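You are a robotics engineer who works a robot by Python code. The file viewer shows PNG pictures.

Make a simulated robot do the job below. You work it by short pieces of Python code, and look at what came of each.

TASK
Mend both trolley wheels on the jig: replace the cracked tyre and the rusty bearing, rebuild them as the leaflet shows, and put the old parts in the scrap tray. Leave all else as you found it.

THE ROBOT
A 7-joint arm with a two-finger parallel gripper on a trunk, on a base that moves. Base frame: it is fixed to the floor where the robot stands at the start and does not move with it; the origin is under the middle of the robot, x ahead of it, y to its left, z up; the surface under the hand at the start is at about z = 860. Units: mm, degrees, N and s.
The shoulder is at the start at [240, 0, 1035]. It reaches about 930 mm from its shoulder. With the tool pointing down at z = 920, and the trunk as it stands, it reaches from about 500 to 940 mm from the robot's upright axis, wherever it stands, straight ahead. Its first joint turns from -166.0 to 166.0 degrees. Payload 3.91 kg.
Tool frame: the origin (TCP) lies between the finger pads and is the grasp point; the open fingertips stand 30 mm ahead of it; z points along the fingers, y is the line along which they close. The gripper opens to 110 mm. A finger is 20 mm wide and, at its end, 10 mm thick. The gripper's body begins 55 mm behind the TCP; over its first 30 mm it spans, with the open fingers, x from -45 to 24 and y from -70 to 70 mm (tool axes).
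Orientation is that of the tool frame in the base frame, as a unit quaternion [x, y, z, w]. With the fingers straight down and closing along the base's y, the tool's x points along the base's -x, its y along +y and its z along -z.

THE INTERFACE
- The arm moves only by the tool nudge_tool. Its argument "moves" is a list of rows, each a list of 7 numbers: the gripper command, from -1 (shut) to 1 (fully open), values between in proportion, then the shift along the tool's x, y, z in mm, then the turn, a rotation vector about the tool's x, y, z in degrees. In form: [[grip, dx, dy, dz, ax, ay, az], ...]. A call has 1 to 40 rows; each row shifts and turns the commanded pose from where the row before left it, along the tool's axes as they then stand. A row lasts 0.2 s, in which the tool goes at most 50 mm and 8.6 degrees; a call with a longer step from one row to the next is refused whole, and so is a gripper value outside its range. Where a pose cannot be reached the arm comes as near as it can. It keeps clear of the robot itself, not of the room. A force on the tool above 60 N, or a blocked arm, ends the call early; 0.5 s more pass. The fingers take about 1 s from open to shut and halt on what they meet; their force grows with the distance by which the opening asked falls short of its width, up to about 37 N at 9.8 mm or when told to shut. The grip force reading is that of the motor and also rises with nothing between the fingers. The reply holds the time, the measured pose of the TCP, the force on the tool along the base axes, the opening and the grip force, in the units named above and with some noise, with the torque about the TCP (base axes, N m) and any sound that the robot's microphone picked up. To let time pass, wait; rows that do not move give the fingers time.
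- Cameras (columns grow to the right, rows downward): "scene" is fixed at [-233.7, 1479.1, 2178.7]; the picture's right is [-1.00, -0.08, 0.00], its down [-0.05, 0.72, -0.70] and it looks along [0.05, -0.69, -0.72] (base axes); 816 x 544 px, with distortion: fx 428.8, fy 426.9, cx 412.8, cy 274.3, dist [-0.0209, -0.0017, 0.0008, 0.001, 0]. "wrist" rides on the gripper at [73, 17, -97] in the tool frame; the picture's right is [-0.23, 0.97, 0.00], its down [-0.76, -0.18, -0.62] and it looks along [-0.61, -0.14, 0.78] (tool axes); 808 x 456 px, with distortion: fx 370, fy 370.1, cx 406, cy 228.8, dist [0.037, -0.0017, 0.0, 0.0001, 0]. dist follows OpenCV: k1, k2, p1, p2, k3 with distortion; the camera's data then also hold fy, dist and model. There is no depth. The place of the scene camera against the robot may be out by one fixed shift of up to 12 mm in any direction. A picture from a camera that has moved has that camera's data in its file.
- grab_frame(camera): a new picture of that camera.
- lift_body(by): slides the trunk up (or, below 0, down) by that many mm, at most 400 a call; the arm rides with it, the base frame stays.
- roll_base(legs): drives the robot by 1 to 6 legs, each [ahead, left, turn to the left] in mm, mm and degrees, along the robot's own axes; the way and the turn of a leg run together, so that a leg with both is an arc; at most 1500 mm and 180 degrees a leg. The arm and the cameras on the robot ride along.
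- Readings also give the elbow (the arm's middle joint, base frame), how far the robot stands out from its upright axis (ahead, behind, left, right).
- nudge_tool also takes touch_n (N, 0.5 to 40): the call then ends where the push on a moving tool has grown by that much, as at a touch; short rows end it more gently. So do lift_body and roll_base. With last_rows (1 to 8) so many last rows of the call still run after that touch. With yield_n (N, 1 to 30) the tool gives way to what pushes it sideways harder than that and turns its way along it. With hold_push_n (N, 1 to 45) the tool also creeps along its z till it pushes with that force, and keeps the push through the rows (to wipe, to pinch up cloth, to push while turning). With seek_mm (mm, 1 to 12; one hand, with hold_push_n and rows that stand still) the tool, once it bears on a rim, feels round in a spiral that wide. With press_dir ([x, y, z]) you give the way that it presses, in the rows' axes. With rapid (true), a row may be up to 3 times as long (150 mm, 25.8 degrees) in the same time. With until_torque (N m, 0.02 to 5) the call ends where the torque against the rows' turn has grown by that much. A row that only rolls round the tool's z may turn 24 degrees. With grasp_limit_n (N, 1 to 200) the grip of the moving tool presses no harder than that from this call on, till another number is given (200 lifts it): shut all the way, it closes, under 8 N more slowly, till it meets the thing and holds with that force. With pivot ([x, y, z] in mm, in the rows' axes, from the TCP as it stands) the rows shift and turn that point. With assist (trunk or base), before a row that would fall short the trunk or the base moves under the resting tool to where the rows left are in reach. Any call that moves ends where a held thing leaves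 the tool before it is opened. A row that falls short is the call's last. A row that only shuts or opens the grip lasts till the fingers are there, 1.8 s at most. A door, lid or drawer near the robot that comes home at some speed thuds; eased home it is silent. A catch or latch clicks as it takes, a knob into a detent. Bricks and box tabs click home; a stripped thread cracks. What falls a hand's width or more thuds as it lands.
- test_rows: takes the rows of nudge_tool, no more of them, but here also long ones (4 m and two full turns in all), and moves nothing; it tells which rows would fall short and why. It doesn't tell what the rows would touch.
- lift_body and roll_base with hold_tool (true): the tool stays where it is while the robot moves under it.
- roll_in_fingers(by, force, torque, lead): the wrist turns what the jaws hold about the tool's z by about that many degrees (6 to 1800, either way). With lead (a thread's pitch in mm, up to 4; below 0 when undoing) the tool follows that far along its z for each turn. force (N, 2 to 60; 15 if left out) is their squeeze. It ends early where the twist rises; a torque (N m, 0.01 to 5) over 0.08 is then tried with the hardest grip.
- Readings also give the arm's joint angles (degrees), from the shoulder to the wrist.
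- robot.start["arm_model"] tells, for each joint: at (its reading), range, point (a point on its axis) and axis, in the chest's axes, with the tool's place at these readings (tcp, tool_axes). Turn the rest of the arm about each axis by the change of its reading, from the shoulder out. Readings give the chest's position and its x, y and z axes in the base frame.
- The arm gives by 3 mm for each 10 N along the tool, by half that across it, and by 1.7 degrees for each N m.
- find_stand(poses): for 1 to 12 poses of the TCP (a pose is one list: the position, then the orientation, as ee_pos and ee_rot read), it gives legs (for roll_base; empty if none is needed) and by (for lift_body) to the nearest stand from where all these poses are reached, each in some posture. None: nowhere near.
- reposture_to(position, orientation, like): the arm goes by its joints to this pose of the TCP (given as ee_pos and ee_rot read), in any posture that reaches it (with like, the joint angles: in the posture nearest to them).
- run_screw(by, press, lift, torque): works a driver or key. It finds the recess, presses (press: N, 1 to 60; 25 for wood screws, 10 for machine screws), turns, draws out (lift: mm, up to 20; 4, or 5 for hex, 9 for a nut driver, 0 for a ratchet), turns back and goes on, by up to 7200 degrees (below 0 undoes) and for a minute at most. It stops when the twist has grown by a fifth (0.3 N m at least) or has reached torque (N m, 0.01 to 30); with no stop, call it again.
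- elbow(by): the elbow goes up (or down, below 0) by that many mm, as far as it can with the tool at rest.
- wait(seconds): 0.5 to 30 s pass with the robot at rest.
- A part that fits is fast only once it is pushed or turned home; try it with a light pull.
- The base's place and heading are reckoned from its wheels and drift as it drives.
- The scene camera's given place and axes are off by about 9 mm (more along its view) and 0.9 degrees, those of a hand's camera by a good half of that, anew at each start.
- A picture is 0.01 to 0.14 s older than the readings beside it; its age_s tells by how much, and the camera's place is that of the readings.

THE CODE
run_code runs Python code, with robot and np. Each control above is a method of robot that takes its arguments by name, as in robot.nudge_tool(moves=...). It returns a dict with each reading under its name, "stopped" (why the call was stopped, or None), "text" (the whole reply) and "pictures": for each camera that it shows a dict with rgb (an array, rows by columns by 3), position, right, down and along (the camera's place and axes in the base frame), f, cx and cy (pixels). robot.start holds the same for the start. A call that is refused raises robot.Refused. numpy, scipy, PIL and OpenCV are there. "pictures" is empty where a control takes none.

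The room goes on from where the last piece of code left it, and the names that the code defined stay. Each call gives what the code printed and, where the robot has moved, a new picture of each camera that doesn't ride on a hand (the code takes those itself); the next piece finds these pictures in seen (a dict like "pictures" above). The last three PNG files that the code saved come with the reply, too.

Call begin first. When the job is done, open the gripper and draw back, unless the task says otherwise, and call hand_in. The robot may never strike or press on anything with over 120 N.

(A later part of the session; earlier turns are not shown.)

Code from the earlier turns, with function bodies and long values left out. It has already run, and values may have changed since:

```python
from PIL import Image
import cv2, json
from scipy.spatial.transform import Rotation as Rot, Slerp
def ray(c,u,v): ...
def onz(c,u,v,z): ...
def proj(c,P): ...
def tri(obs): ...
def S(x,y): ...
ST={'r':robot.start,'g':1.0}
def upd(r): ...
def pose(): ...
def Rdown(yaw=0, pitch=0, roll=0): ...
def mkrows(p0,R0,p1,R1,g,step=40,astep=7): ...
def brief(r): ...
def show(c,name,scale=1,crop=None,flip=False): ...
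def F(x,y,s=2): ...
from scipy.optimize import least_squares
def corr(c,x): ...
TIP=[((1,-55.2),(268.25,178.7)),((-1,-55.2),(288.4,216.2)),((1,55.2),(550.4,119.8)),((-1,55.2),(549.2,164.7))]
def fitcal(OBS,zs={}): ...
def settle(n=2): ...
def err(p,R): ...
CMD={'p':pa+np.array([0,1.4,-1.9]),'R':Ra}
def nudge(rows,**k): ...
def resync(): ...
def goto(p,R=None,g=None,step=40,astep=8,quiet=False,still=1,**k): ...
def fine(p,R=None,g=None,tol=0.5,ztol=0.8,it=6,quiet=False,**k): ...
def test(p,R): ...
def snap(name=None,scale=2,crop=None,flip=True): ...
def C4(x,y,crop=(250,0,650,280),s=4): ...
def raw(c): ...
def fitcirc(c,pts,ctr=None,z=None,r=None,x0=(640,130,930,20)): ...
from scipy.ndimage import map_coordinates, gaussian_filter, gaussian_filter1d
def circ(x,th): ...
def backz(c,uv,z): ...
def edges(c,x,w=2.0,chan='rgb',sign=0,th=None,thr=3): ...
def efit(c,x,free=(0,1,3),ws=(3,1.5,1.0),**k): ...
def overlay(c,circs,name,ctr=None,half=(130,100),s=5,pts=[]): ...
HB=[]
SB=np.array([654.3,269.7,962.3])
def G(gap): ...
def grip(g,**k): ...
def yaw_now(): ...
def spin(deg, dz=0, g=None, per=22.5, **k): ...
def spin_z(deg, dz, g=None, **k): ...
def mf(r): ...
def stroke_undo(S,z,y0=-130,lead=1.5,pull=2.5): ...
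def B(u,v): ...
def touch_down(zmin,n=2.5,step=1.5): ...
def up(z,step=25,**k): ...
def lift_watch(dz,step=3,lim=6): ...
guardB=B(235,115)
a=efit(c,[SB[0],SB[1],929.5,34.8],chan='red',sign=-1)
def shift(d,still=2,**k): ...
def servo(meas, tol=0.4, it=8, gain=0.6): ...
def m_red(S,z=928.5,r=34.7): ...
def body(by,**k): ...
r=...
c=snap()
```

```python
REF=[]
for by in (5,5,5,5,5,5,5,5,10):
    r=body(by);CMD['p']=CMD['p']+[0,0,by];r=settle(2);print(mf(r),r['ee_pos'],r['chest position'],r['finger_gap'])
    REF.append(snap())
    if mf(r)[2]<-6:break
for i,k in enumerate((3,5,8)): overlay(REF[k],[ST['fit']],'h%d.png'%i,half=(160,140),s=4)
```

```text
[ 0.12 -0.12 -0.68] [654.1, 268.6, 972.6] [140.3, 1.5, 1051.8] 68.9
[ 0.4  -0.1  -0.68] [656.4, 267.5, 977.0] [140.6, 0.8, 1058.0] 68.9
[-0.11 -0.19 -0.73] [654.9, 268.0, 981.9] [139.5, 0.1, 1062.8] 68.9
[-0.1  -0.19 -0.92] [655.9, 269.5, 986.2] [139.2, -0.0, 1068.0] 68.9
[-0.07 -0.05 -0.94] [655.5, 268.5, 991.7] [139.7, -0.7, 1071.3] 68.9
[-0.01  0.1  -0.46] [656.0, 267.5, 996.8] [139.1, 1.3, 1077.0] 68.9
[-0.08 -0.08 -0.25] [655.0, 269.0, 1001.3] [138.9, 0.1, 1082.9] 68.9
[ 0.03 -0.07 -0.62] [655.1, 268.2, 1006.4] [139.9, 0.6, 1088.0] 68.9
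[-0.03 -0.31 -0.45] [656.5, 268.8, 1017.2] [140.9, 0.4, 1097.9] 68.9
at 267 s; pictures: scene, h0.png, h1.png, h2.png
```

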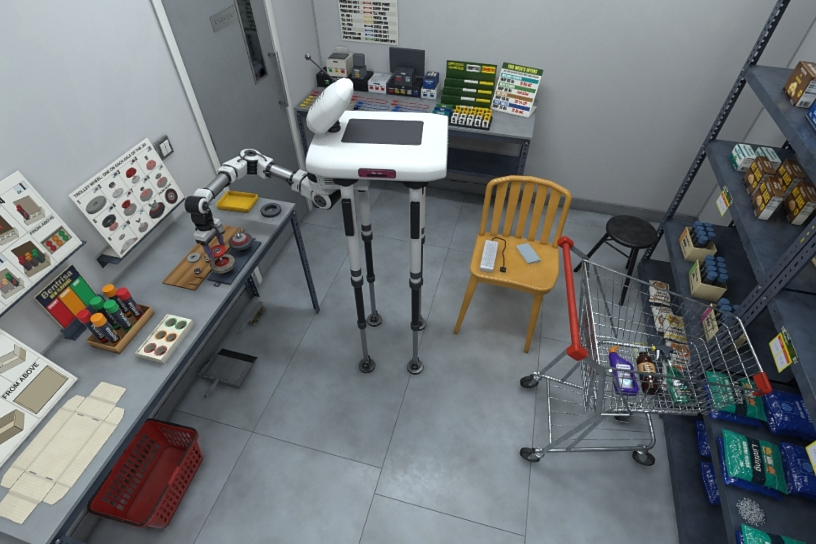

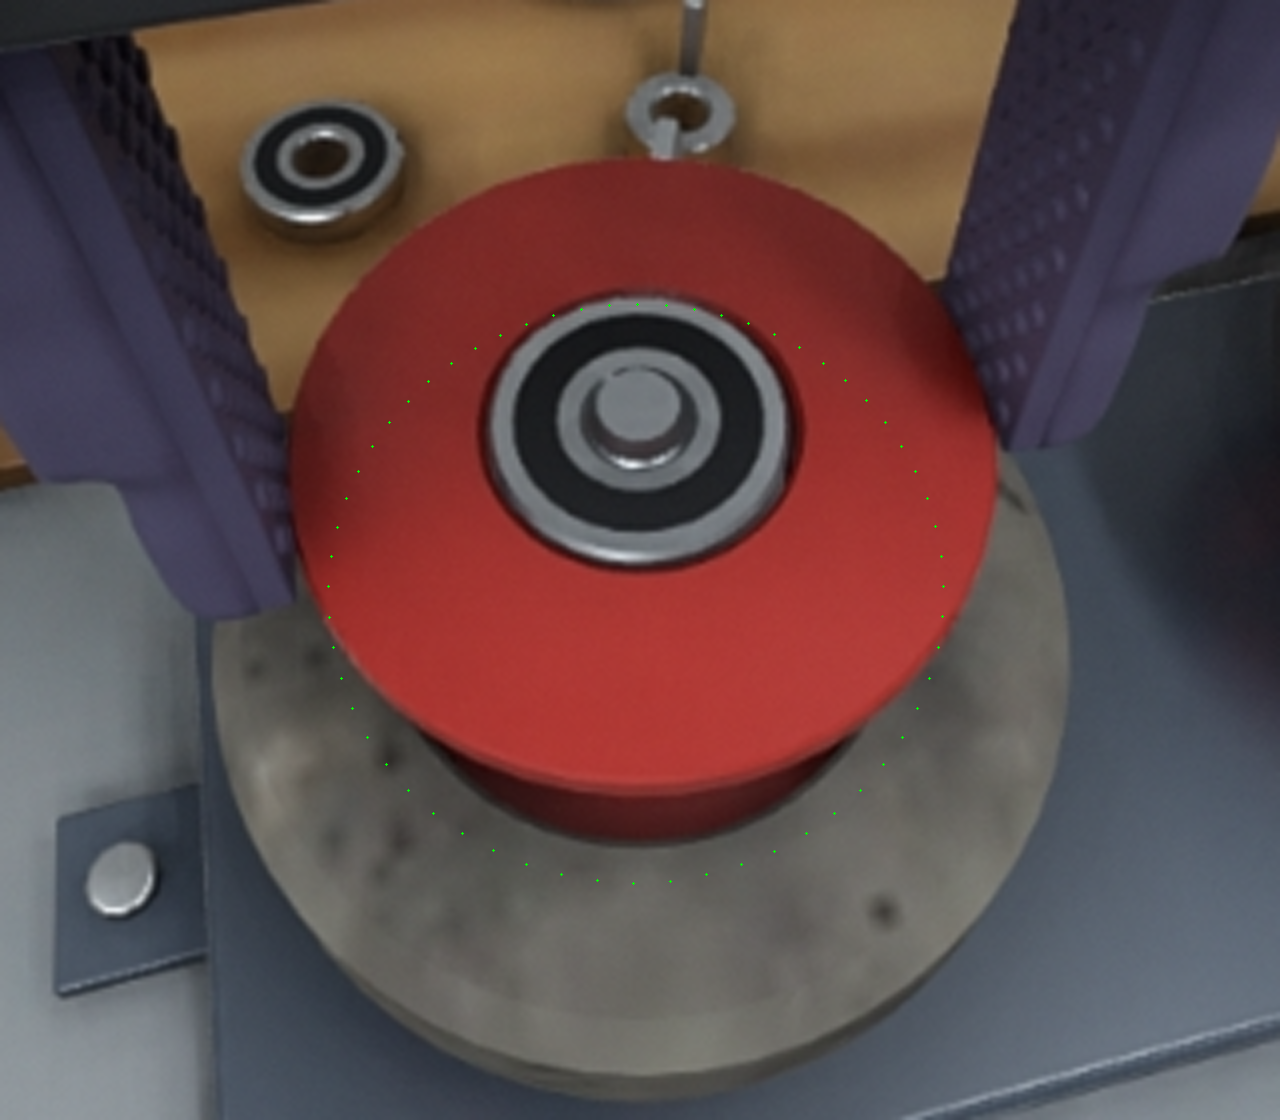

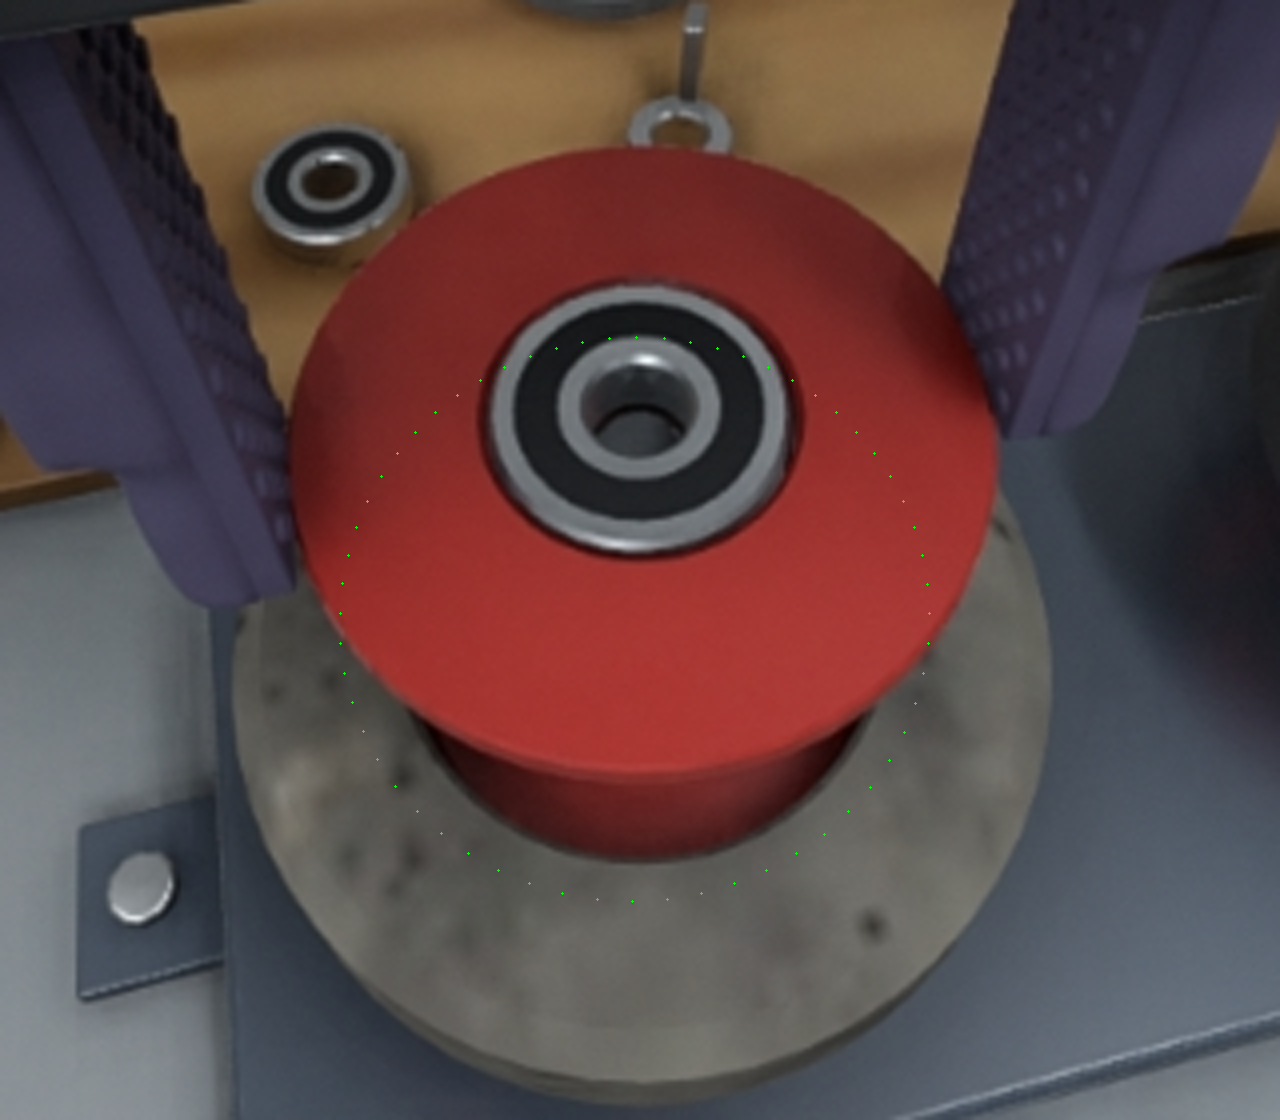

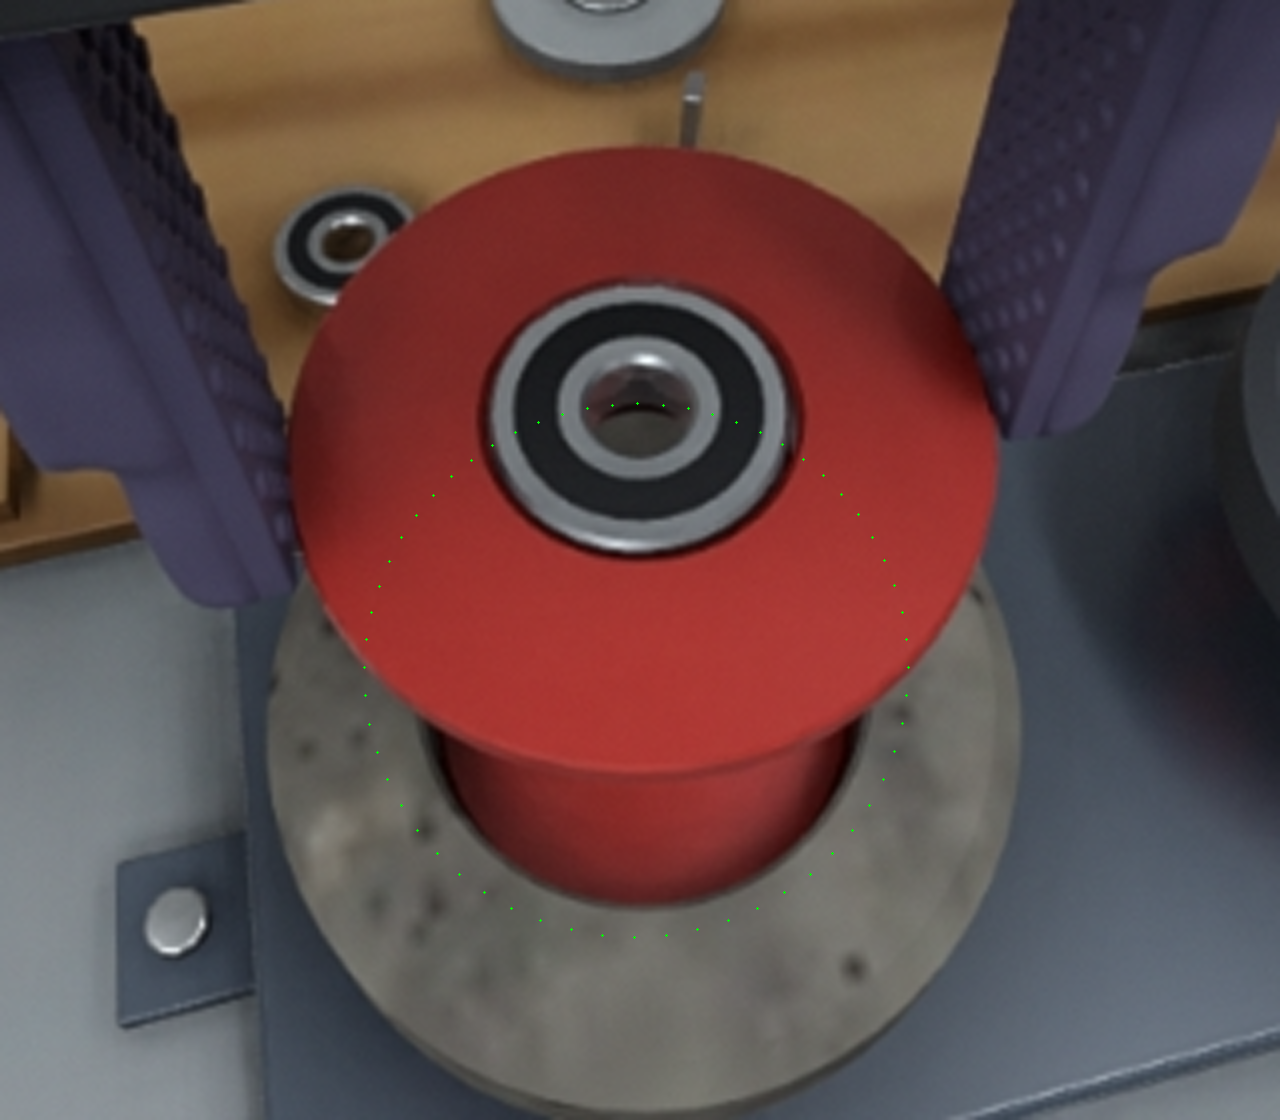

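```python
hubB=B(150,50)
up(1030,step=10)
goto([*hubB,1030],step=15)
goto([*hubB,925],step=15)
r=touch_down(900,step=1)
c=snap();overlay(c,[[*hubB,r['ee_pos'][2]-27,34.7]],'h1.png',half=(160,110))
zhubB=r['ee_pos'][2]
r=grip(G(84))
up(1015,step=15)
goto([SB[0],SB[1],1015],g=1)
fine([SB[0],SB[1]-0.7,985],step=15,it=2)
c=snap()
overlay(c,[[*SB[:2],925.2,30],[*SB[:2],921,50]],'h3.png',half=(160,130))
```

```text
t 267.8 pos [655.6, 270.4, 1032.5] F [-0.5, 0.9, 0.2] T [-0.01, -0.03, 0.01] gap 68.9 gf 28.5 stop None
t 270.6 pos [748.3, 129.2, 1029.4] F [0.7, 1.0, 0.0] T [0.02, -0.03, 0.0] gap 68.9 gf 29.0 stop None
t 272.4 pos [750.2, 129.6, 925.4] F [0.3, 0.6, -1.1] T [-0.02, -0.04, -0.05] gap 68.9 gf 29.0 stop None
touch [749.8, 131.4, 910.2] [-0.16 -0.2   0.11] 68.9
t 280.3 pos [750.1, 130.7, 1015.3] F [0.9, -0.4, -0.4] T [0.01, 0.0, -0.02] gap 84.1 gf 0.0 stop None
t 282.0 pos [653.0, 270.8, 1015.7] F [-0.3, -0.1, 0.2] T [-0.02, -0.06, 0.01] gap 109.8 gf 0.0 stop None
fine err [-0.2  0.2 -0.5] [-0.01 -0.11  0.14] t 283.5 pos [654.5, 268.8, 985.5] F [-0.2, 0.2, -0.1] T [0.0, -0.02, 0.01] gap 109.8 gf 0.0 stop None
at 284 s; pictures: scene, h1.png, h3.png
```

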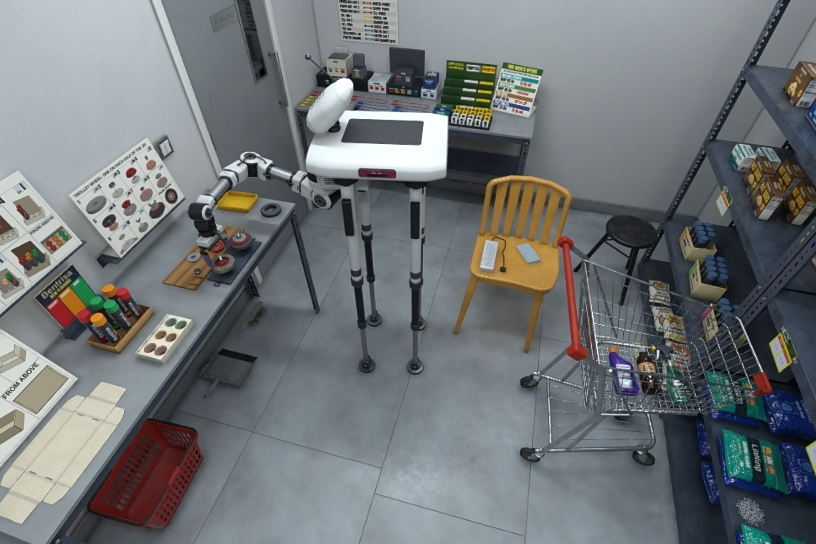

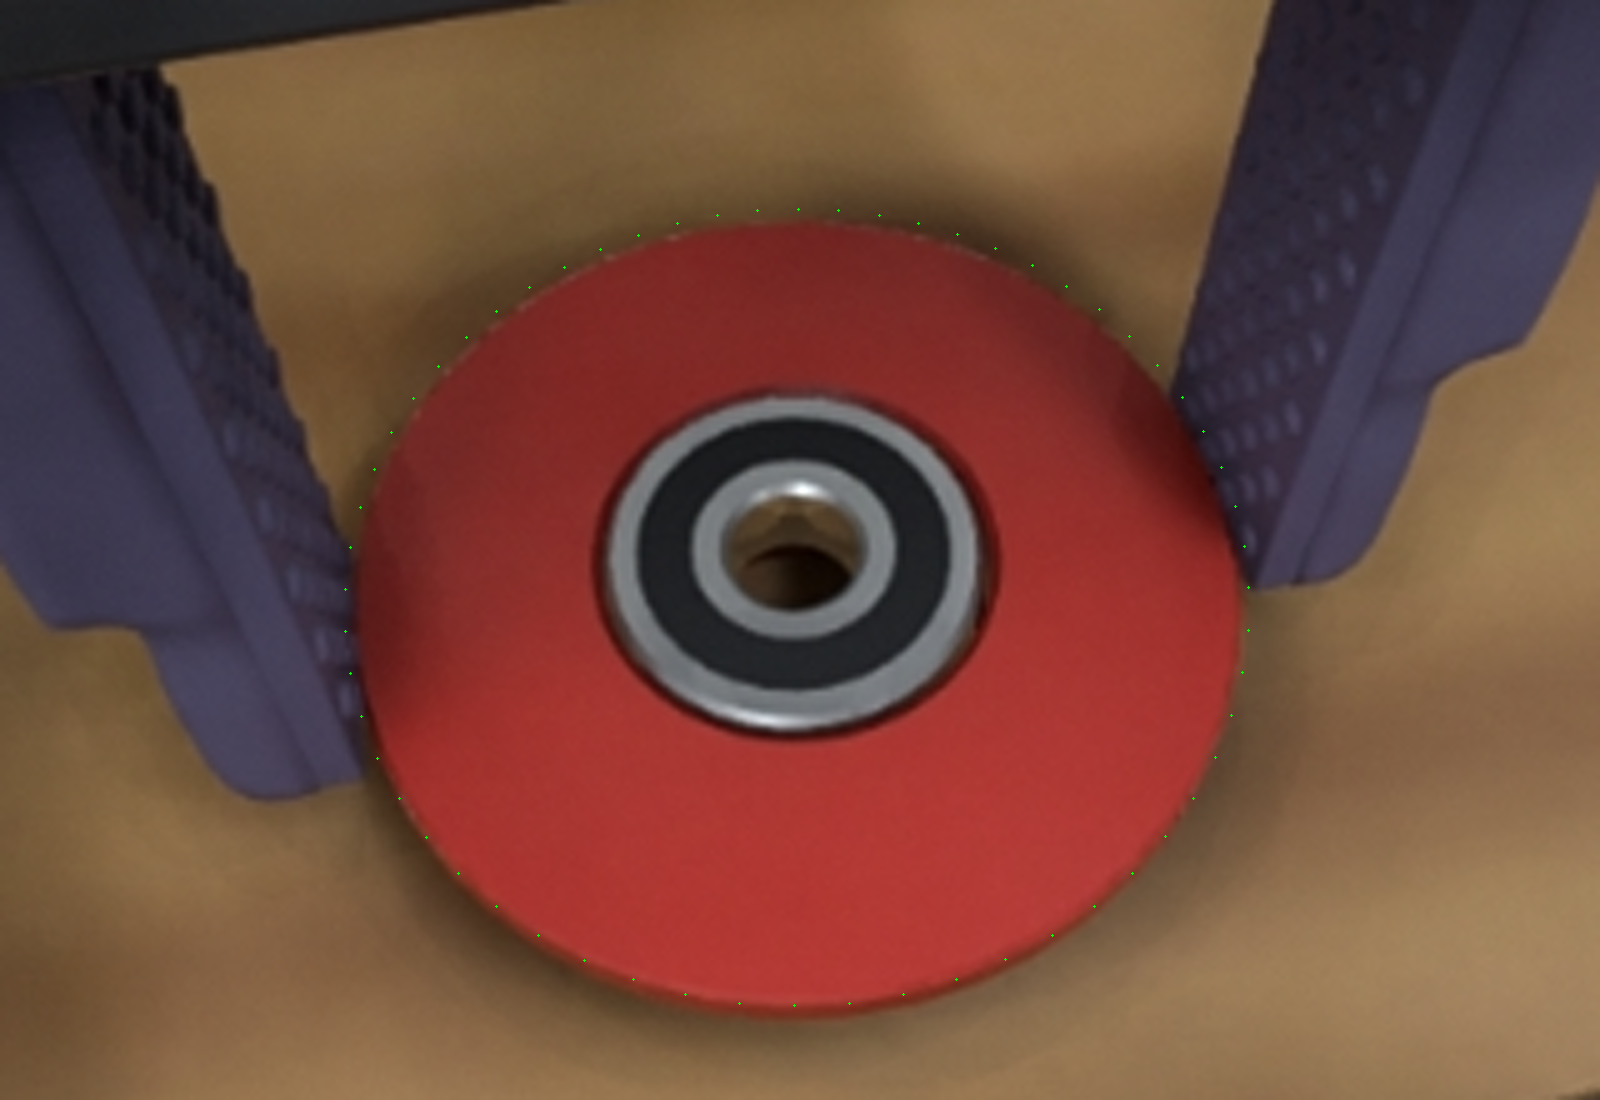

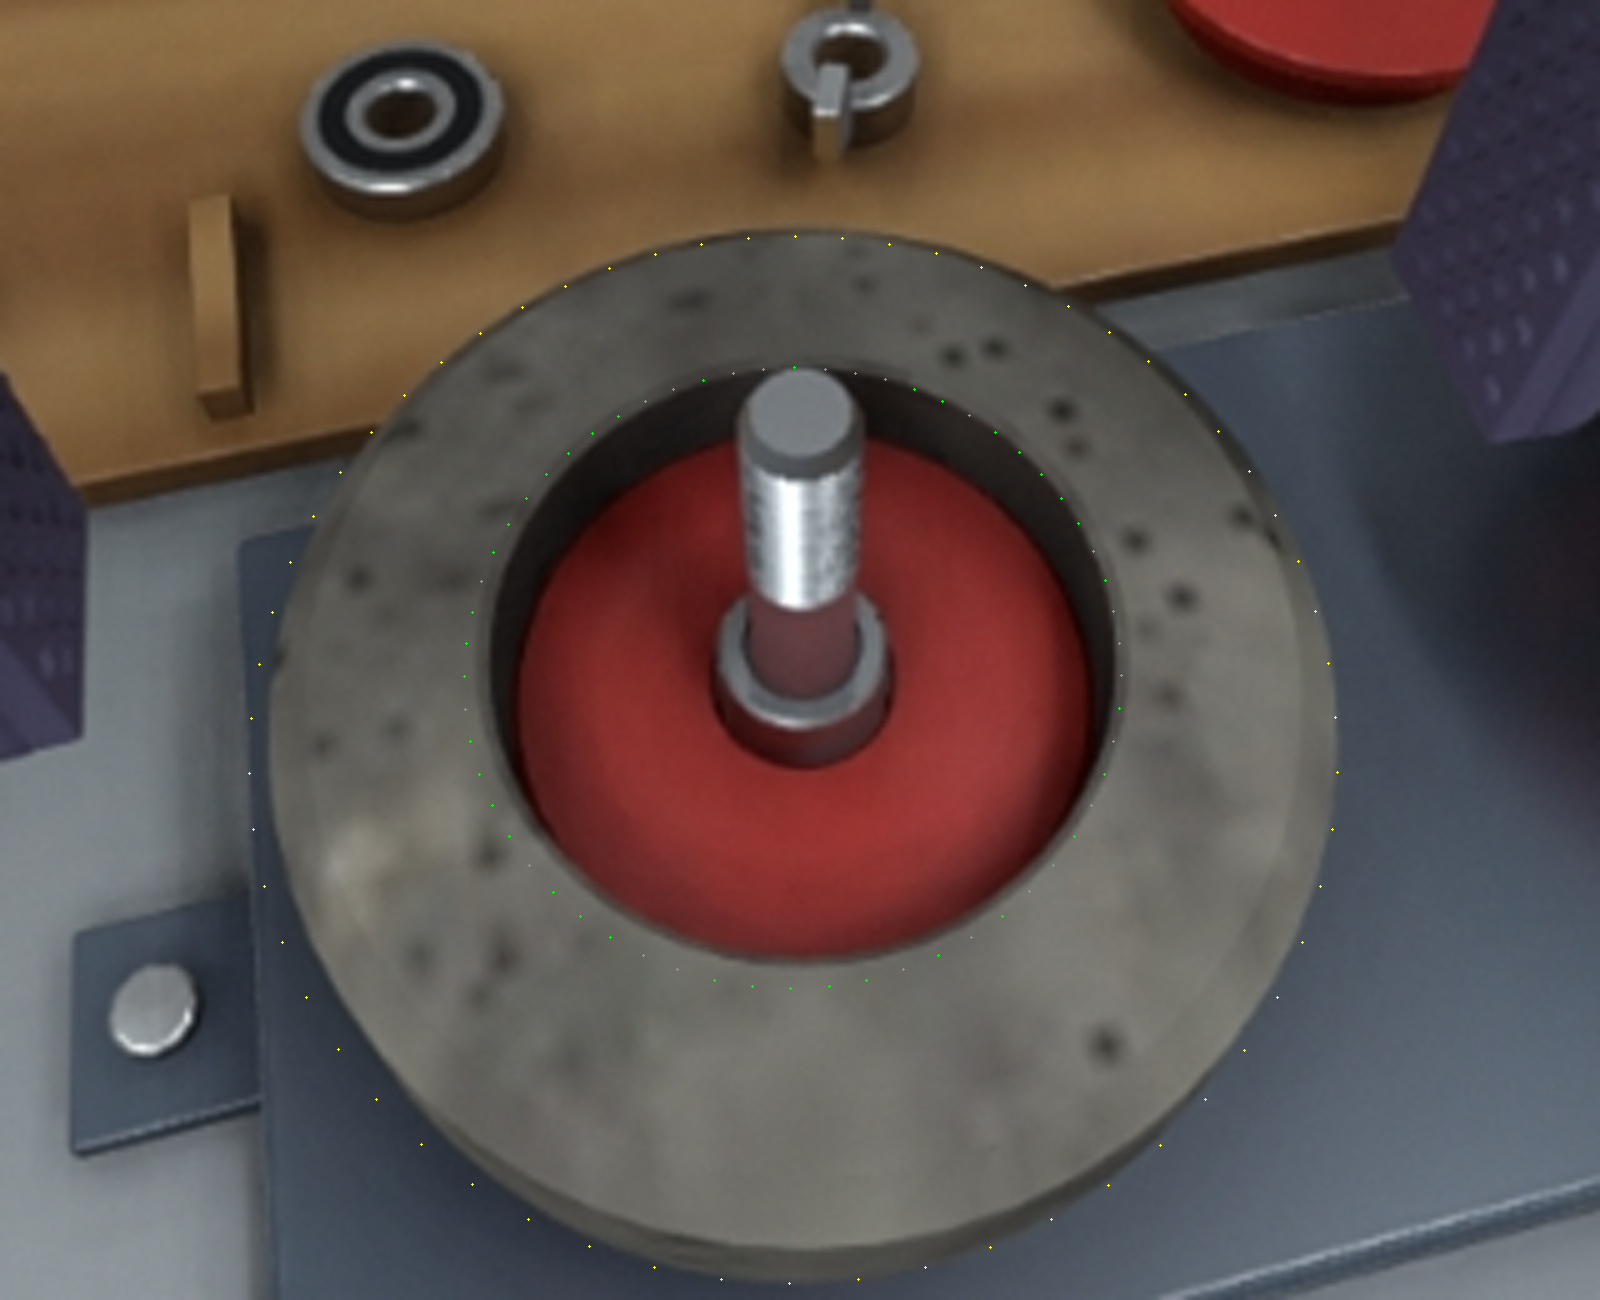

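```python
a=efit(c,[655.5,268,925.2,28.6],chan='gray',sign=1);print(a[:3]);r_in=a[0][3]
overlay(c,[a[0]],'h1.png',half=(160,130),s=4,pts=a[3])
def rel(c,x,**k):
    a=efit(c,x,free=(0,1,2),**k);return a[0][:3]-c['pose'][0]
x0=a[0];e0=rel(c,x0,chan='gray',sign=1);q0=pose()[0];acc=np.zeros(3)
for d in [(0,.4,0)]*4+[(0,-.4,0)]*4+[(.4,0,0)]*3+[(-.4,0,0)]*3+[(0,0,-1)]*6:
    shift(d);acc+=d;c=snap();print('cmd',acc,'true',e0-rel(c,x0,chan='gray',sign=1),'read',pose()[0]-q0)
for by in [2,2,2,-2,-2,-2]:
    body(by);CMD['p']=CMD['p']+[0,0,by];settle(2);acc[2]+=by;c=snap();print('body',acc,'true',e0-rel(c,x0,chan='gray',sign=1),'read',pose()[0]-q0)
```

```text
(array([654.72, 268.59, 925.2 ,  29.01]), 89, 0.15005028912187157)
cmd [0.  0.4 0. ] true [-1.32  1.83  0.52] read [-1.4  2.6 -0.4]
cmd [0.  0.8 0. ] true [-1.3   1.89  0.41] read [-1.3  2.5 -0.5]
cmd [0.  1.2 0. ] true [-1.26  1.86  0.33] read [-1.3  2.5 -0.5]
cmd [0.  1.6 0. ] true [ 0.86  1.41 -0.33] read [ 0.   1.8 -0.4]
cmd [0.  1.2 0. ] true [ 0.76  1.25 -0.39] read [-0.1  1.7 -0.4]
cmd [0.  0.8 0. ] true [-0.15  1.51 -0.94] read [ 0.7  2.4 -0.7]
cmd [0.  0.4 0. ] true [ 2.35 -0.94  0.55] read [ 1.5 -0.2  0.7]
cmd [0. 0. 0.] true [ 2.33 -0.93  0.51] read [ 1.5 -0.2  0.7]
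cmd [0.4 0.  0. ] true [ 2.34 -0.91  0.54] read [ 1.5 -0.2  0.7]
cmd [0.8 0.  0. ] true [ 2.29 -0.89  0.59] read [ 1.5 -0.2  0.7]
cmd [1.2 0.  0. ] true [ 2.23  1.65 -0.02] read [ 2.5  1.7 -0.1]
cmd [0.8 0.  0. ] true [ 0.95 -0.21 -2.49] read [ 0.3  0.5 -0.9]
cmd [0.4 0.  0. ] true [ 0.99 -0.22 -2.44] read [ 0.3  0.5 -0.8]
cmd [0. 0. 0.] true [-1.09  0.94  0.02] read [-1.3  1.4 -0.2]
cmd [ 0.  0. -1.] true [-0.42  0.28  0.27] read [-0.6  0.7 -0.8]
cmd [ 0.  0. -2.] true [ 0.75  0.74 -2.96] read [ 0.4  1.5 -3.2]
cmd [ 0.  0. -3.] true [ 0.55  0.12 -3.66] read [ 0.5  0.  -3.8]
cmd [ 0.  0. -4.] true [-1.61 -0.13 -4.38] read [-0.5  0.6 -4.5]
cmd [ 0.  0. -5.] true [ 2.31  0.98 -4.95] read [ 0.8  0.7 -6.3]
cmd [ 0.  0. -6.] true [-2.54 -1.14 -7.6 ] read [-1.4 -0.3 -7.1]
body [ 0.  0. -4.] true [-1.1   0.47 -5.87] read [-0.3  1.  -5. ]
body [ 0.  0. -2.] true [ 0.98 -0.37 -4.62] read [ 0.1  0.5 -3.9]
body [0. 0. 0.] true [ 0.3  -0.61 -1.28] read [-0.4  0.3 -0.9]
body [ 0.  0. -2.] true [ 1.08  2.08 -4.38] read [-0.6  1.6 -3.3]
body [ 0.  0. -4.] true [ 1.96  0.19 -4.3 ] read [ 0.9  0.1 -4.7]
body [ 0.  0. -6.] true [-0.29  0.84 -7.48] read [-0.3  0.5 -7.6]
at 305 s; pictures: scene, h1.png
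```

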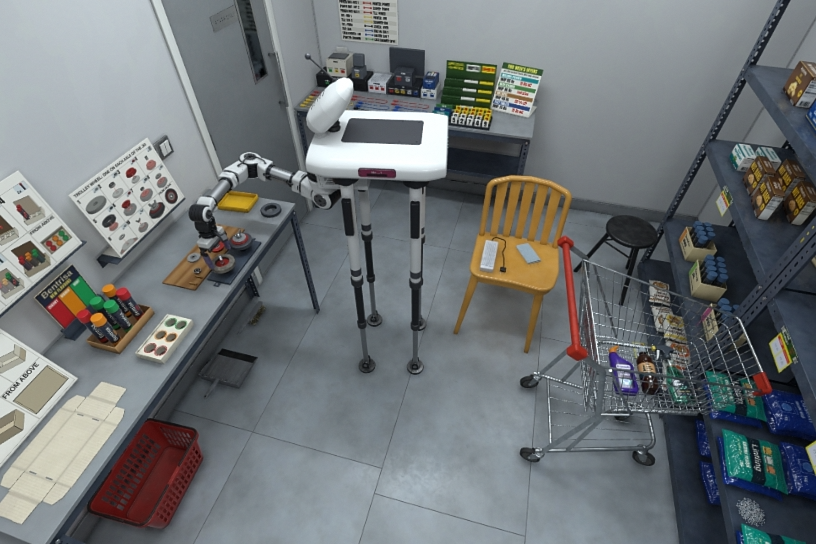

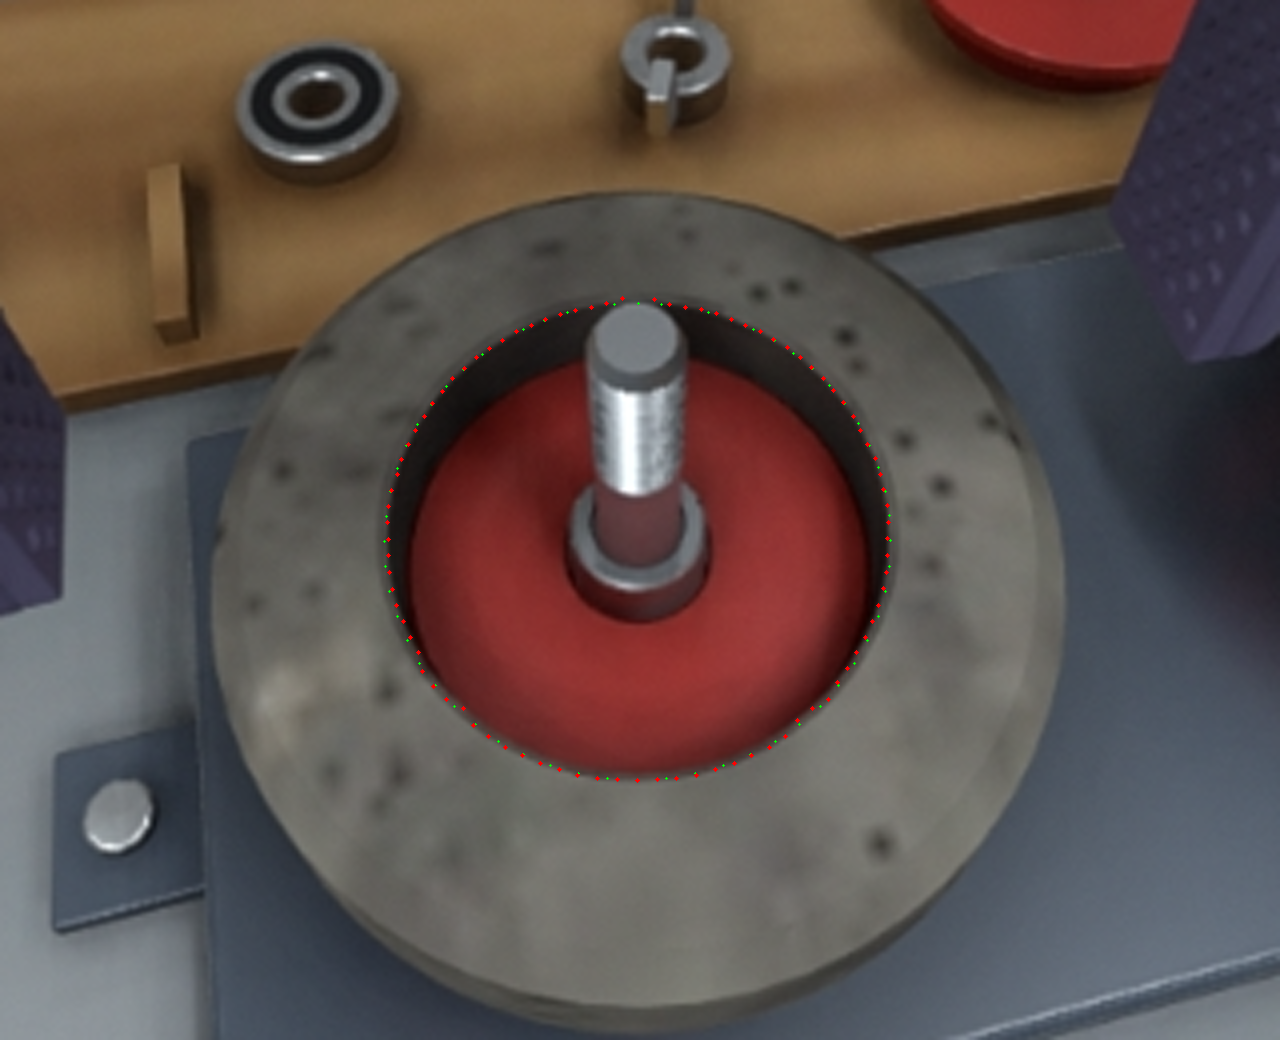

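```python
for q in REF:
    p,R=q['pose'];print(R.inv().apply(q['position']-p),np.round(R.inv().apply(q['along']),4).tolist())
acc=np.zeros(3)
q0=pose()[0]
for d in [(0,.4,0)]*4+[(0,-.4,0)]*4+[(.4,0,0)]*3+[(-.4,0,0)]*3:
    shift(d);acc+=d;c=snap();a=efit(c,x0,free=(0,1,3),chan='gray',sign=1)
    print('cmd',acc,'px',proj(c,a[0][:3])[0],'read',pose()[0]-q0,'fit',a[0])
```

```text
[ 71.04  13.93 -97.49] [-0.6045, -0.1301, 0.7859]
[ 74.1   15.45 -98.59] [-0.6055, -0.1297, 0.7852]
[ 71.87  14.57 -97.89] [-0.6037, -0.1286, 0.7868]
[ 72.93  13.24 -99.89] [-0.605, -0.1292, 0.7857]
[  72.37   15.5  -100.09] [-0.6046, -0.1295, 0.7859]
[ 73.27  14.91 -98.89] [-0.6063, -0.1294, 0.7846]
[ 71.99  13.12 -98.89] [-0.6048, -0.1297, 0.7858]
[ 71.82  14.28 -98.89] [-0.6052, -0.1287, 0.7856]
[ 73.68  13.39 -97.29] [-0.6043, -0.1287, 0.7863]
cmd [0.  0.4 0. ] px [405.91 146.79] read [0. 0. 0.] fit [654.7  268.26 925.2   28.99]
cmd [0.  0.8 0. ] px [403.88 147.93] read [0.3 1.3 0.6] fit [654.57 268.63 925.2   28.84]
cmd [0.  1.2 0. ] px [404.01 147.81] read [0.3 1.2 0.6] fit [654.55 268.63 925.2   28.85]
cmd [0.  1.6 0. ] px [404.01 147.81] read [0.3 1.2 0.6] fit [654.55 268.62 925.2   28.84]
cmd [0.  1.2 0. ] px [404.03 147.81] read [0.3 1.2 0.6] fit [654.55 268.63 925.2   28.84]
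cmd [0.  0.8 0. ] px [403.9  146.73] read [1.4 0.8 1.5] fit [652.84 268.65 925.2   28.96]
cmd [0.  0.4 0. ] px [406.1  146.76] read [1.3 0.2 0.4] fit [653.71 269.49 925.2   28.99]
cmd [0. 0. 0.] px [405.99 146.8 ] read [1.3 0.2 0.4] fit [653.7  269.52 925.2   29.01]
cmd [0.4 0.  0. ] px [404.71 144.88] read [1.2 0.3 0.3] fit [653.44 268.63 925.2   29.02]
cmd [0.8 0.  0. ] px [404.86 145.  ] read [1.1 0.3 0.3] fit [653.42 268.67 925.2   29.02]
cmd [1.2 0.  0. ] px [404.81 144.95] read [1.1 0.3 0.3] fit [653.39 268.66 925.2   29.02]
cmd [0.8 0.  0. ] px [404.81 144.97] read [1.1 0.3 0.3] fit [653.4  268.66 925.2   29.02]
cmd [0.4 0.  0. ] px [404.85 144.97] read [1.1 0.3 0.3] fit [653.41 268.67 925.2   29.02]
cmd [0. 0. 0.] px [406.05 146.81] read [0.4 0.5 1. ] fit [654.48 268.36 925.2   29.16]
at 314 s; pictures: scene
```

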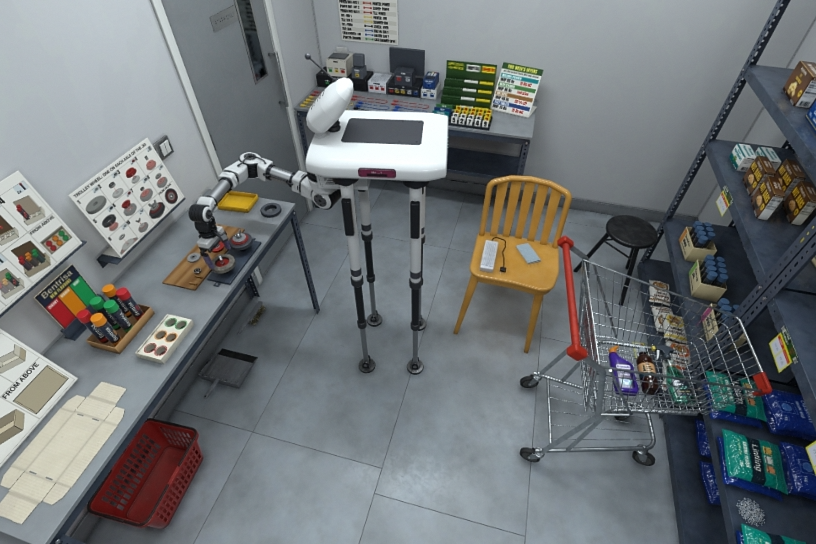

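```python
KF={'P':np.ones(3)*2.0,'Pa':0.1,'last':None,'log':[]}
_nudge0=nudge
def kf_update(r):
    pm,Rm=pose()
    f=mf(r)
    if np.linalg.norm(f)>2.0: return
    if KF['last'] is not None and np.linalg.norm(KF['last']-CMD['p'])<1.5 and KF.get('lastR') is not None and (KF['lastR'].inv()*CMD['R']).magnitude()<0.02: return
    e=pm-CMD['p'];a=np.degrees((Rm*CMD['R'].inv()).as_rotvec())
    KF['log'].append((e,a))
    K=KF['P']/(KF['P']+0.6);CMD['p']=CMD['p']+K*e;KF['P']=(1-K)*KF['P']
    Ka=KF['Pa']/(KF['Pa']+0.025);CMD['R']=Rot.from_rotvec(np.radians(a*Ka))*CMD['R'];KF['Pa']*=1-Ka
    KF['last']=CMD['p'].copy();KF['lastR']=CMD['R']
def nudge(rows,**k):
    pb=CMD['p'].copy()
    r=_nudge0(rows,**k)
    d=CMD['p']-pb
    KF['P']=KF['P']+0.0001*np.linalg.norm(d);KF['Pa']+=2e-6*np.linalg.norm(d)
    if r['stopped']:
        u=abs(d)/max(np.linalg.norm(d),1e-6);KF['P']=KF['P']+u*0.8
    if any(q in k for q in('hold_push_n','yield_n','pivot','seek_mm')): KF['P']=KF['P']+0.8;KF['Pa']+=0.03
    elif not r['stopped'] and KF.get('on',True) and all(np.allclose(x[1:],0) for x in rows[-2:]) and len(rows)>1: kf_update(r)
    return r
def go(p,R=None,g=None,step=30,**k):
    return goto(p,R,g,step=step,still=2,quiet=True,**k)
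for d in [(4,0,0),(0,4,0),(-4,0,0),(0,-4,0),(0,0,4),(4,0,4),(0,4,4),(-4,0,4),(0,-4,4),(0,0,8)]:
    go(np.array([654.3,268.8,985])+d,Rdown(-11));print(*KF['log'][-1],KF['P'])
CV=[]
KF['on']=True
for yaw,off,z in [(-11,(0,0),965),(-11,(0,0),990),(-11,(0,0),1020),(-11,(0,0),1070),(-11,(20,0),1010),(-11,(0,20),1010),(-11,(-20,-20),1010),(49,(0,0),1010),(49,(0,0),975),(-71,(0,0),975),(-71,(0,0),1020),(-131,(0,0),1020),(-131,(0,0),975),(-191,(0,0),975),(-191,(0,0),1020),(-251,(0,0),1020),(-251,(0,0),975)]:
    R=Rdown(yaw)
    if abs(yaw-yaw_now())%360>100 and abs(yaw-yaw_now())%360<260: go(CMD['p'],Rdown((yaw+ST.get('yaw',-11))/2))
    go([654.3+off[0],268.8+off[1],z],R);ST['yaw']=yaw
    c=snap();c['cmd']=(CMD['p'].copy(),CMD['R']);CV.append(c);print(yaw,z,*KF['log'][-1])
go([654.3,268.8,1010],Rdown(-131));go([654.3,268.8,1010],Rdown(-11))
```

```text
[ 0.9  0.8 -0.3] [ 0.01  0.11 -0.14] [0.46 0.46 0.46]
[-0.9 -0.3  0. ] [-0.01 -0.11  0.22] [0.26 0.26 0.26]
[0.1 1.4 0.9] [ 0.11 -0.01  0.22] [0.18 0.18 0.18]
[-0.2 -0.4 -0.5] [ 0.01  0.11 -0.25] [0.14 0.14 0.14]
[ 0.1 -0.3 -0.4] [-0.   -0.   -0.25] [0.11 0.11 0.11]
[ 0.8 -0.1  0.7] [ 0.01  0.11 -0.25] [0.1 0.1 0.1]
[-1.5 -0.8 -0.5] [0.12 0.1  0.22] [0.08 0.08 0.08]
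[-0.5 -0.3 -1.2] [0.01 0.11 0.22] [0.07 0.07 0.07]
[-0.2 -0.2  0. ] [0.02 0.23 0.22] [0.07 0.07 0.07]
[-0.6 -0.5 -0.5] [0.01 0.11 0.22] [0.06 0.06 0.06]
-11 965 [ 0.2  0.  -0.4] [0.01 0.11 0.22]
-11 990 [-0.3 -0.9 -0.4] [0.01 0.11 0.33]
-11 1020 [-0.3 -0.2  1.9] [-0.01 -0.11 -0.14]
-11 1070 [-0.8 -0.5  0.9] [-0.01 -0.11 -0.14]
-11 1010 [ 0.4  1.1 -0.4] [-0.01 -0.11 -0.14]
-11 1010 [-0.2  1.1  1.2] [ 0.   -0.   -0.25]
-11 1010 [ 0.2 -0.3 -1.2] [ 0.13  0.1  -0.25]
49 1010 [-0.1  0.2 -1.7] [ 0.1   0.05 -0.07]
49 975 [ 2.1  0.7 -0.5] [-0.   -0.   -0.23]
-71 975 [-0.2  0.4 -0.8] [ 0.13  0.19 -0.04]
-71 1020 [ 0.1  0.5 -1. ] [ 0.13  0.19 -0.04]
-131 1020 [ 0.2  0.2 -1.8] [ 0.05 -0.1   0.03]
-131 975 [-0.5 -1.  -0.6] [-0.   -0.    0.03]
-191 975 [-0.6 -0.6 -0.6] [-0.   -0.   -0.25]
-191 1020 [ 0.2  0.2 -2.1] [-0.   -0.   -0.14]
-251 1020 [ 0.2 -0.5  0.3] [-0.07 -0.09  0.06]
-251 975 [-1.5  0.3  0.4] [-0.23 -0.12  0.22]
at 353 s; pictures: scene
```

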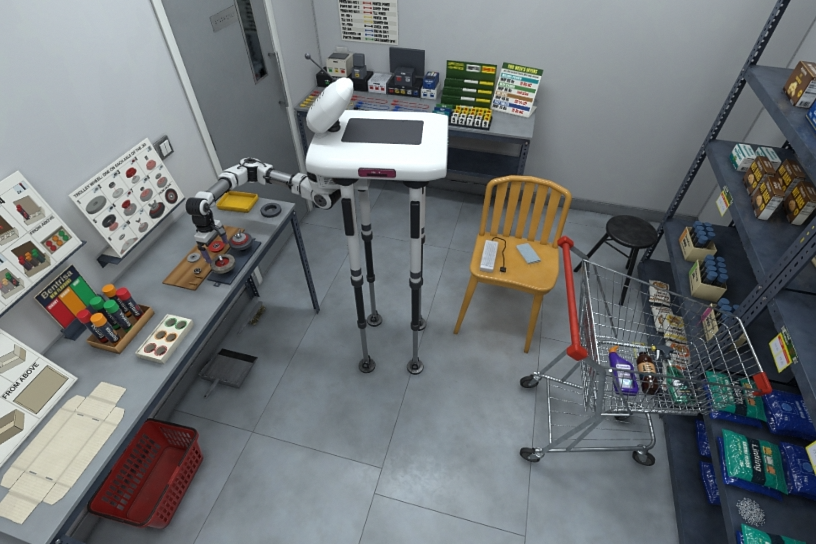

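```python
def mount_of(c):
    p,R=c['pose'];return R.inv().apply(c['position']-p),Rot.from_matrix(R.inv().as_matrix()@np.stack([c['right'],c['down'],c['along']],1))
ms=[mount_of(c) for c in CV+REF+HB]
MT=np.mean([m[0] for m in ms],0);MR=Rot.concatenate([m[1] for m in ms]).mean();print(MT,MR.as_matrix().T)
def camat(c,p,R,mt=None,mr=None):
    mt=MT if mt is None else mt;mr=MR if mr is None else mr
    d=dict(c);d['position']=p+R.apply(mt);d['right'],d['down'],d['along']=(R*mr).as_matrix().T;d['pose']=(p,R);return d
def ortho(c,ctr,z,half=55,res=0.25):
    g=np.arange(-half,half,res);X,Y=np.meshgrid(g+ctr[0],g+ctr[1])
    uv=proj(c,np.stack([X.ravel(),Y.ravel(),np.full(X.size,z)],1)).reshape(len(g),len(g),2).astype(np.float32)
    return cv2.remap(c['rgb'],uv[...,0],uv[...,1],cv2.INTER_CUBIC)
O=[ortho(camat(c,*c['cmd']),(654.3,268.8),925.2) for c in CV]
def dog(o):
    g=o.astype(float).mean(2);return gaussian_filter(g,3)/gaussian_filter(g,10)-1
D=np.median([dog(o) for o in O],0)
from scipy.ndimage import minimum_filter
yy,xx=np.mgrid[:440,:440];rr=np.hypot(xx-220,yy-220)*0.25
pk=np.argwhere((D==minimum_filter(D,15))&(D<-0.05)&(rr>33)&(rr<44.5));print(pk,D[tuple(pk.T)])
im=np.hstack([O[1],O[9],O[13]]).copy()
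for y,x in pk: cv2.circle(im,(int(x),int(y)),8,(0,255,0),1)
Image.fromarray(im).save('h1.png')
```

```text
[ 72.2   14.15 -99.37] [[-0.22  0.98 -0.01]
 [-0.77 -0.18 -0.62]
 [-0.61 -0.13  0.78]]
code33:15: RuntimeWarning: invalid value encountered in divide
  g=o.astype(float).mean(2);return gaussian_filter(g,3)/gaussian_filter(g,10)-1
[[ 47 195]
 [ 82 176]
 [ 84 266]
 [ 87 203]
 [ 88 248]
 [ 95 303]
 [107 144]
 [115 307]
 [116 107]
 [133 351]
 [188  47]
 [202 374]
 [221  60]
 [281 354]
 [284 375]
 [335 296]
 [347 117]
 [352 191]
 [357 153]
 [364 308]
 [369 246]
 [378 226]
 [383 163]
 [383 190]
 [393 250]] [-0.13 -0.17 -0.2  -0.14 -0.09 -0.16 -0.1  -0.15 -0.06 -0.1  -0.17 -0.13
 -0.06 -0.06 -0.1  -0.09 -0.07 -0.11 -0.13 -0.13 -0.07 -0.05 -0.1  -0.06
 -0.09]
at 353 s; pictures: h1.png
```

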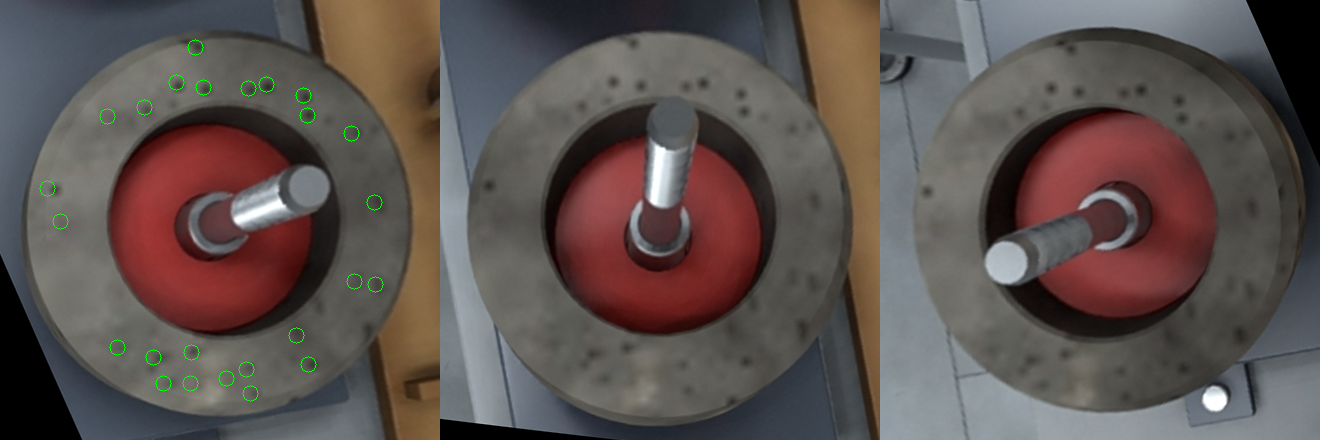

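```python
good=[(47,195),(82,176),(84,266),(87,203),(95,303),(188,47),(202,374),(357,153),(364,308),(352,191),(383,163),(133,351)]
def dog(o):
    g=o.astype(float).mean(2)+1;return (gaussian_filter(g,2.5)/gaussian_filter(g,8)-1).astype(np.float32)
ref=dog(O[2]);ob=[]
def sub(m,y,x):
    dy=0.5*(m[y-1,x]-m[y+1,x])/(m[y-1,x]-2*m[y,x]+m[y+1,x]);dx=0.5*(m[y,x-1]-m[y,x+1])/(m[y,x-1]-2*m[y,x]+m[y,x+1]);return y+dy,x+dx
for i,c in enumerate(CV):
    d=dog(O[i]);cc=camat(c,*c['cmd'])
    for j,(y,x) in enumerate(good):
        w=d[y-9:y+10,x-9:x+10];yy_,xx_=np.unravel_index(w.argmin(),w.shape)
        if min(yy_,xx_)<1 or max(yy_,xx_)>17 or w.min()>-0.05 or w.min()<-0.3:continue
        y1,x1=sub(w,yy_,xx_);y1+=y-9;x1+=x-9
        ob.append((i,j,proj(cc,[654.3-55+x1*.25,268.8-55+y1*.25,925.2])[0]))
print(len(ob))
# the stud's top face as a second depth
stud_ob=[]
for i,c in enumerate(CV):
    cc=camat(c,*c['cmd'])
    try:
        a=efit(cc,[654.3,268.8,961.5,4.0],ws=(1.3,0.7,0.5),free=(0,1,3),chan='rgb',thr=2)
        stud_ob.append((i,proj(cc,a[0][:3])[0],a[0],a[2]));print(i,a[:3])
    except Exception as e: print(i,e)
P0=np.array([[654.3-55+x*.25,268.8-55+y*.25] for y,x in good])
def resb(x,full=False):
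    mt=MT+x[:3];mr=MR*Rot.from_rotvec(np.radians(x[3:6]));z=x[6];P=x[7:].reshape(-1,2)
    cams=[camat(c,*c['cmd'],mt,mr) for c in CV]
    out=[proj(cams[i],[*P[j],z])[0]-uv for i,j,uv in ob]
    ct=camat(CV[0],np.zeros(3),Rot.identity(),mt,mr)
    tip=[(proj(ct,[sx*9.5,y,30])[0]-uv) for (sx,y),uv in TIP]
    if full:return np.array(out),np.array(tip)
    return np.r_[np.ravel(out),np.ravel(tip)*1.0,(z-925.2)*1.5]
so=least_squares(resb,np.r_[np.zeros(6),925.2,P0.ravel()],loss='soft_l1',f_scale=0.5)
print(so.x[:7]);o,t=resb(so.x,True);print(np.median(abs(o)),t)
for i in range(len(CV)):
    k=[n for n,q in enumerate(ob) if q[0]==i];print(i,len(k),np.median(o[k],0))
```

```text
196
0 (array([654.78, 268.52, 961.5 ,   4.92]), 90, 0.10154623964018672)
1 (array([655.29, 268.75, 961.5 ,   4.77]), 90, 0.06313334018930838)
2 (array([654.8 , 268.8 , 961.5 ,   4.78]), 90, 0.05884279349023247)
3 (array([655.14, 268.4 , 961.5 ,   4.6 ]), 90, 0.07547289482303832)
4 (array([654.26, 267.73, 961.5 ,   4.61]), 90, 0.07692933028263083)
5 (array([654.15, 268.34, 961.5 ,   4.87]), 90, 0.0783797913168729)
6 (array([654.29, 268.45, 961.5 ,   4.92]), 90, 0.0866609461118979)
7 (array([655.02, 269.08, 961.5 ,   4.82]), 90, 0.06979788574961754)
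8 (array([654.97, 268.57, 961.5 ,   4.  ]), 90, 0.011784348686222135)
9 (array([654.21, 268.28, 961.5 ,   4.94]), 90, 0.09453223680864165)
10 (array([654.87, 267.93, 961.5 ,   4.01]), 90, 0.006544071249968031)
11 (array([652.88, 268.53, 961.5 ,   4.09]), 90, 0.02807491467852552)
12 (array([653.63, 269.3 , 961.5 ,   4.87]), 90, 0.0734623157792833)
13 (array([654.31, 269.45, 961.5 ,   4.94]), 90, 0.08892625619941708)
14 (array([652.93, 269.63, 961.5 ,   4.01]), 90, 0.027662991287852545)
15 (array([654.76, 270.09, 961.5 ,   4.05]), 90, 0.005412561029334295)
16 (array([655.82, 270.04, 961.5 ,   4.01]), 90, 0.026923396202908734)
[  0.21   1.77  -0.93   0.01  -0.45   0.1  926.31]
0.532359528602413 [[ 0.57  0.57]
 [ 0.2   0.09]
 [ 0.16 -0.43]
 [ 0.61  0.46]]
0 10 [-1.25 -0.31]
1 11 [-1.81 -0.74]
2 12 [-0.88 -0.02]
3 12 [-0.  -0.9]
4 11 [1.82 0.14]
5 12 [0.74 0.87]
6 12 [0.18 0.54]
7 11 [ 0.17 -0.2 ]
8 12 [0.4  3.09]
9 12 [-0.51 -0.31]
10 12 [-1.16  0.91]
11 12 [ 0.74 -0.03]
12 11 [ 1.1  -0.23]
13 10 [-0.12 -0.26]
14 12 [-0.5  -0.49]
15 12 [0.02 0.11]
16 12 [1.98 0.56]
at 353 s; pictures: none, as the robot has not moved
```

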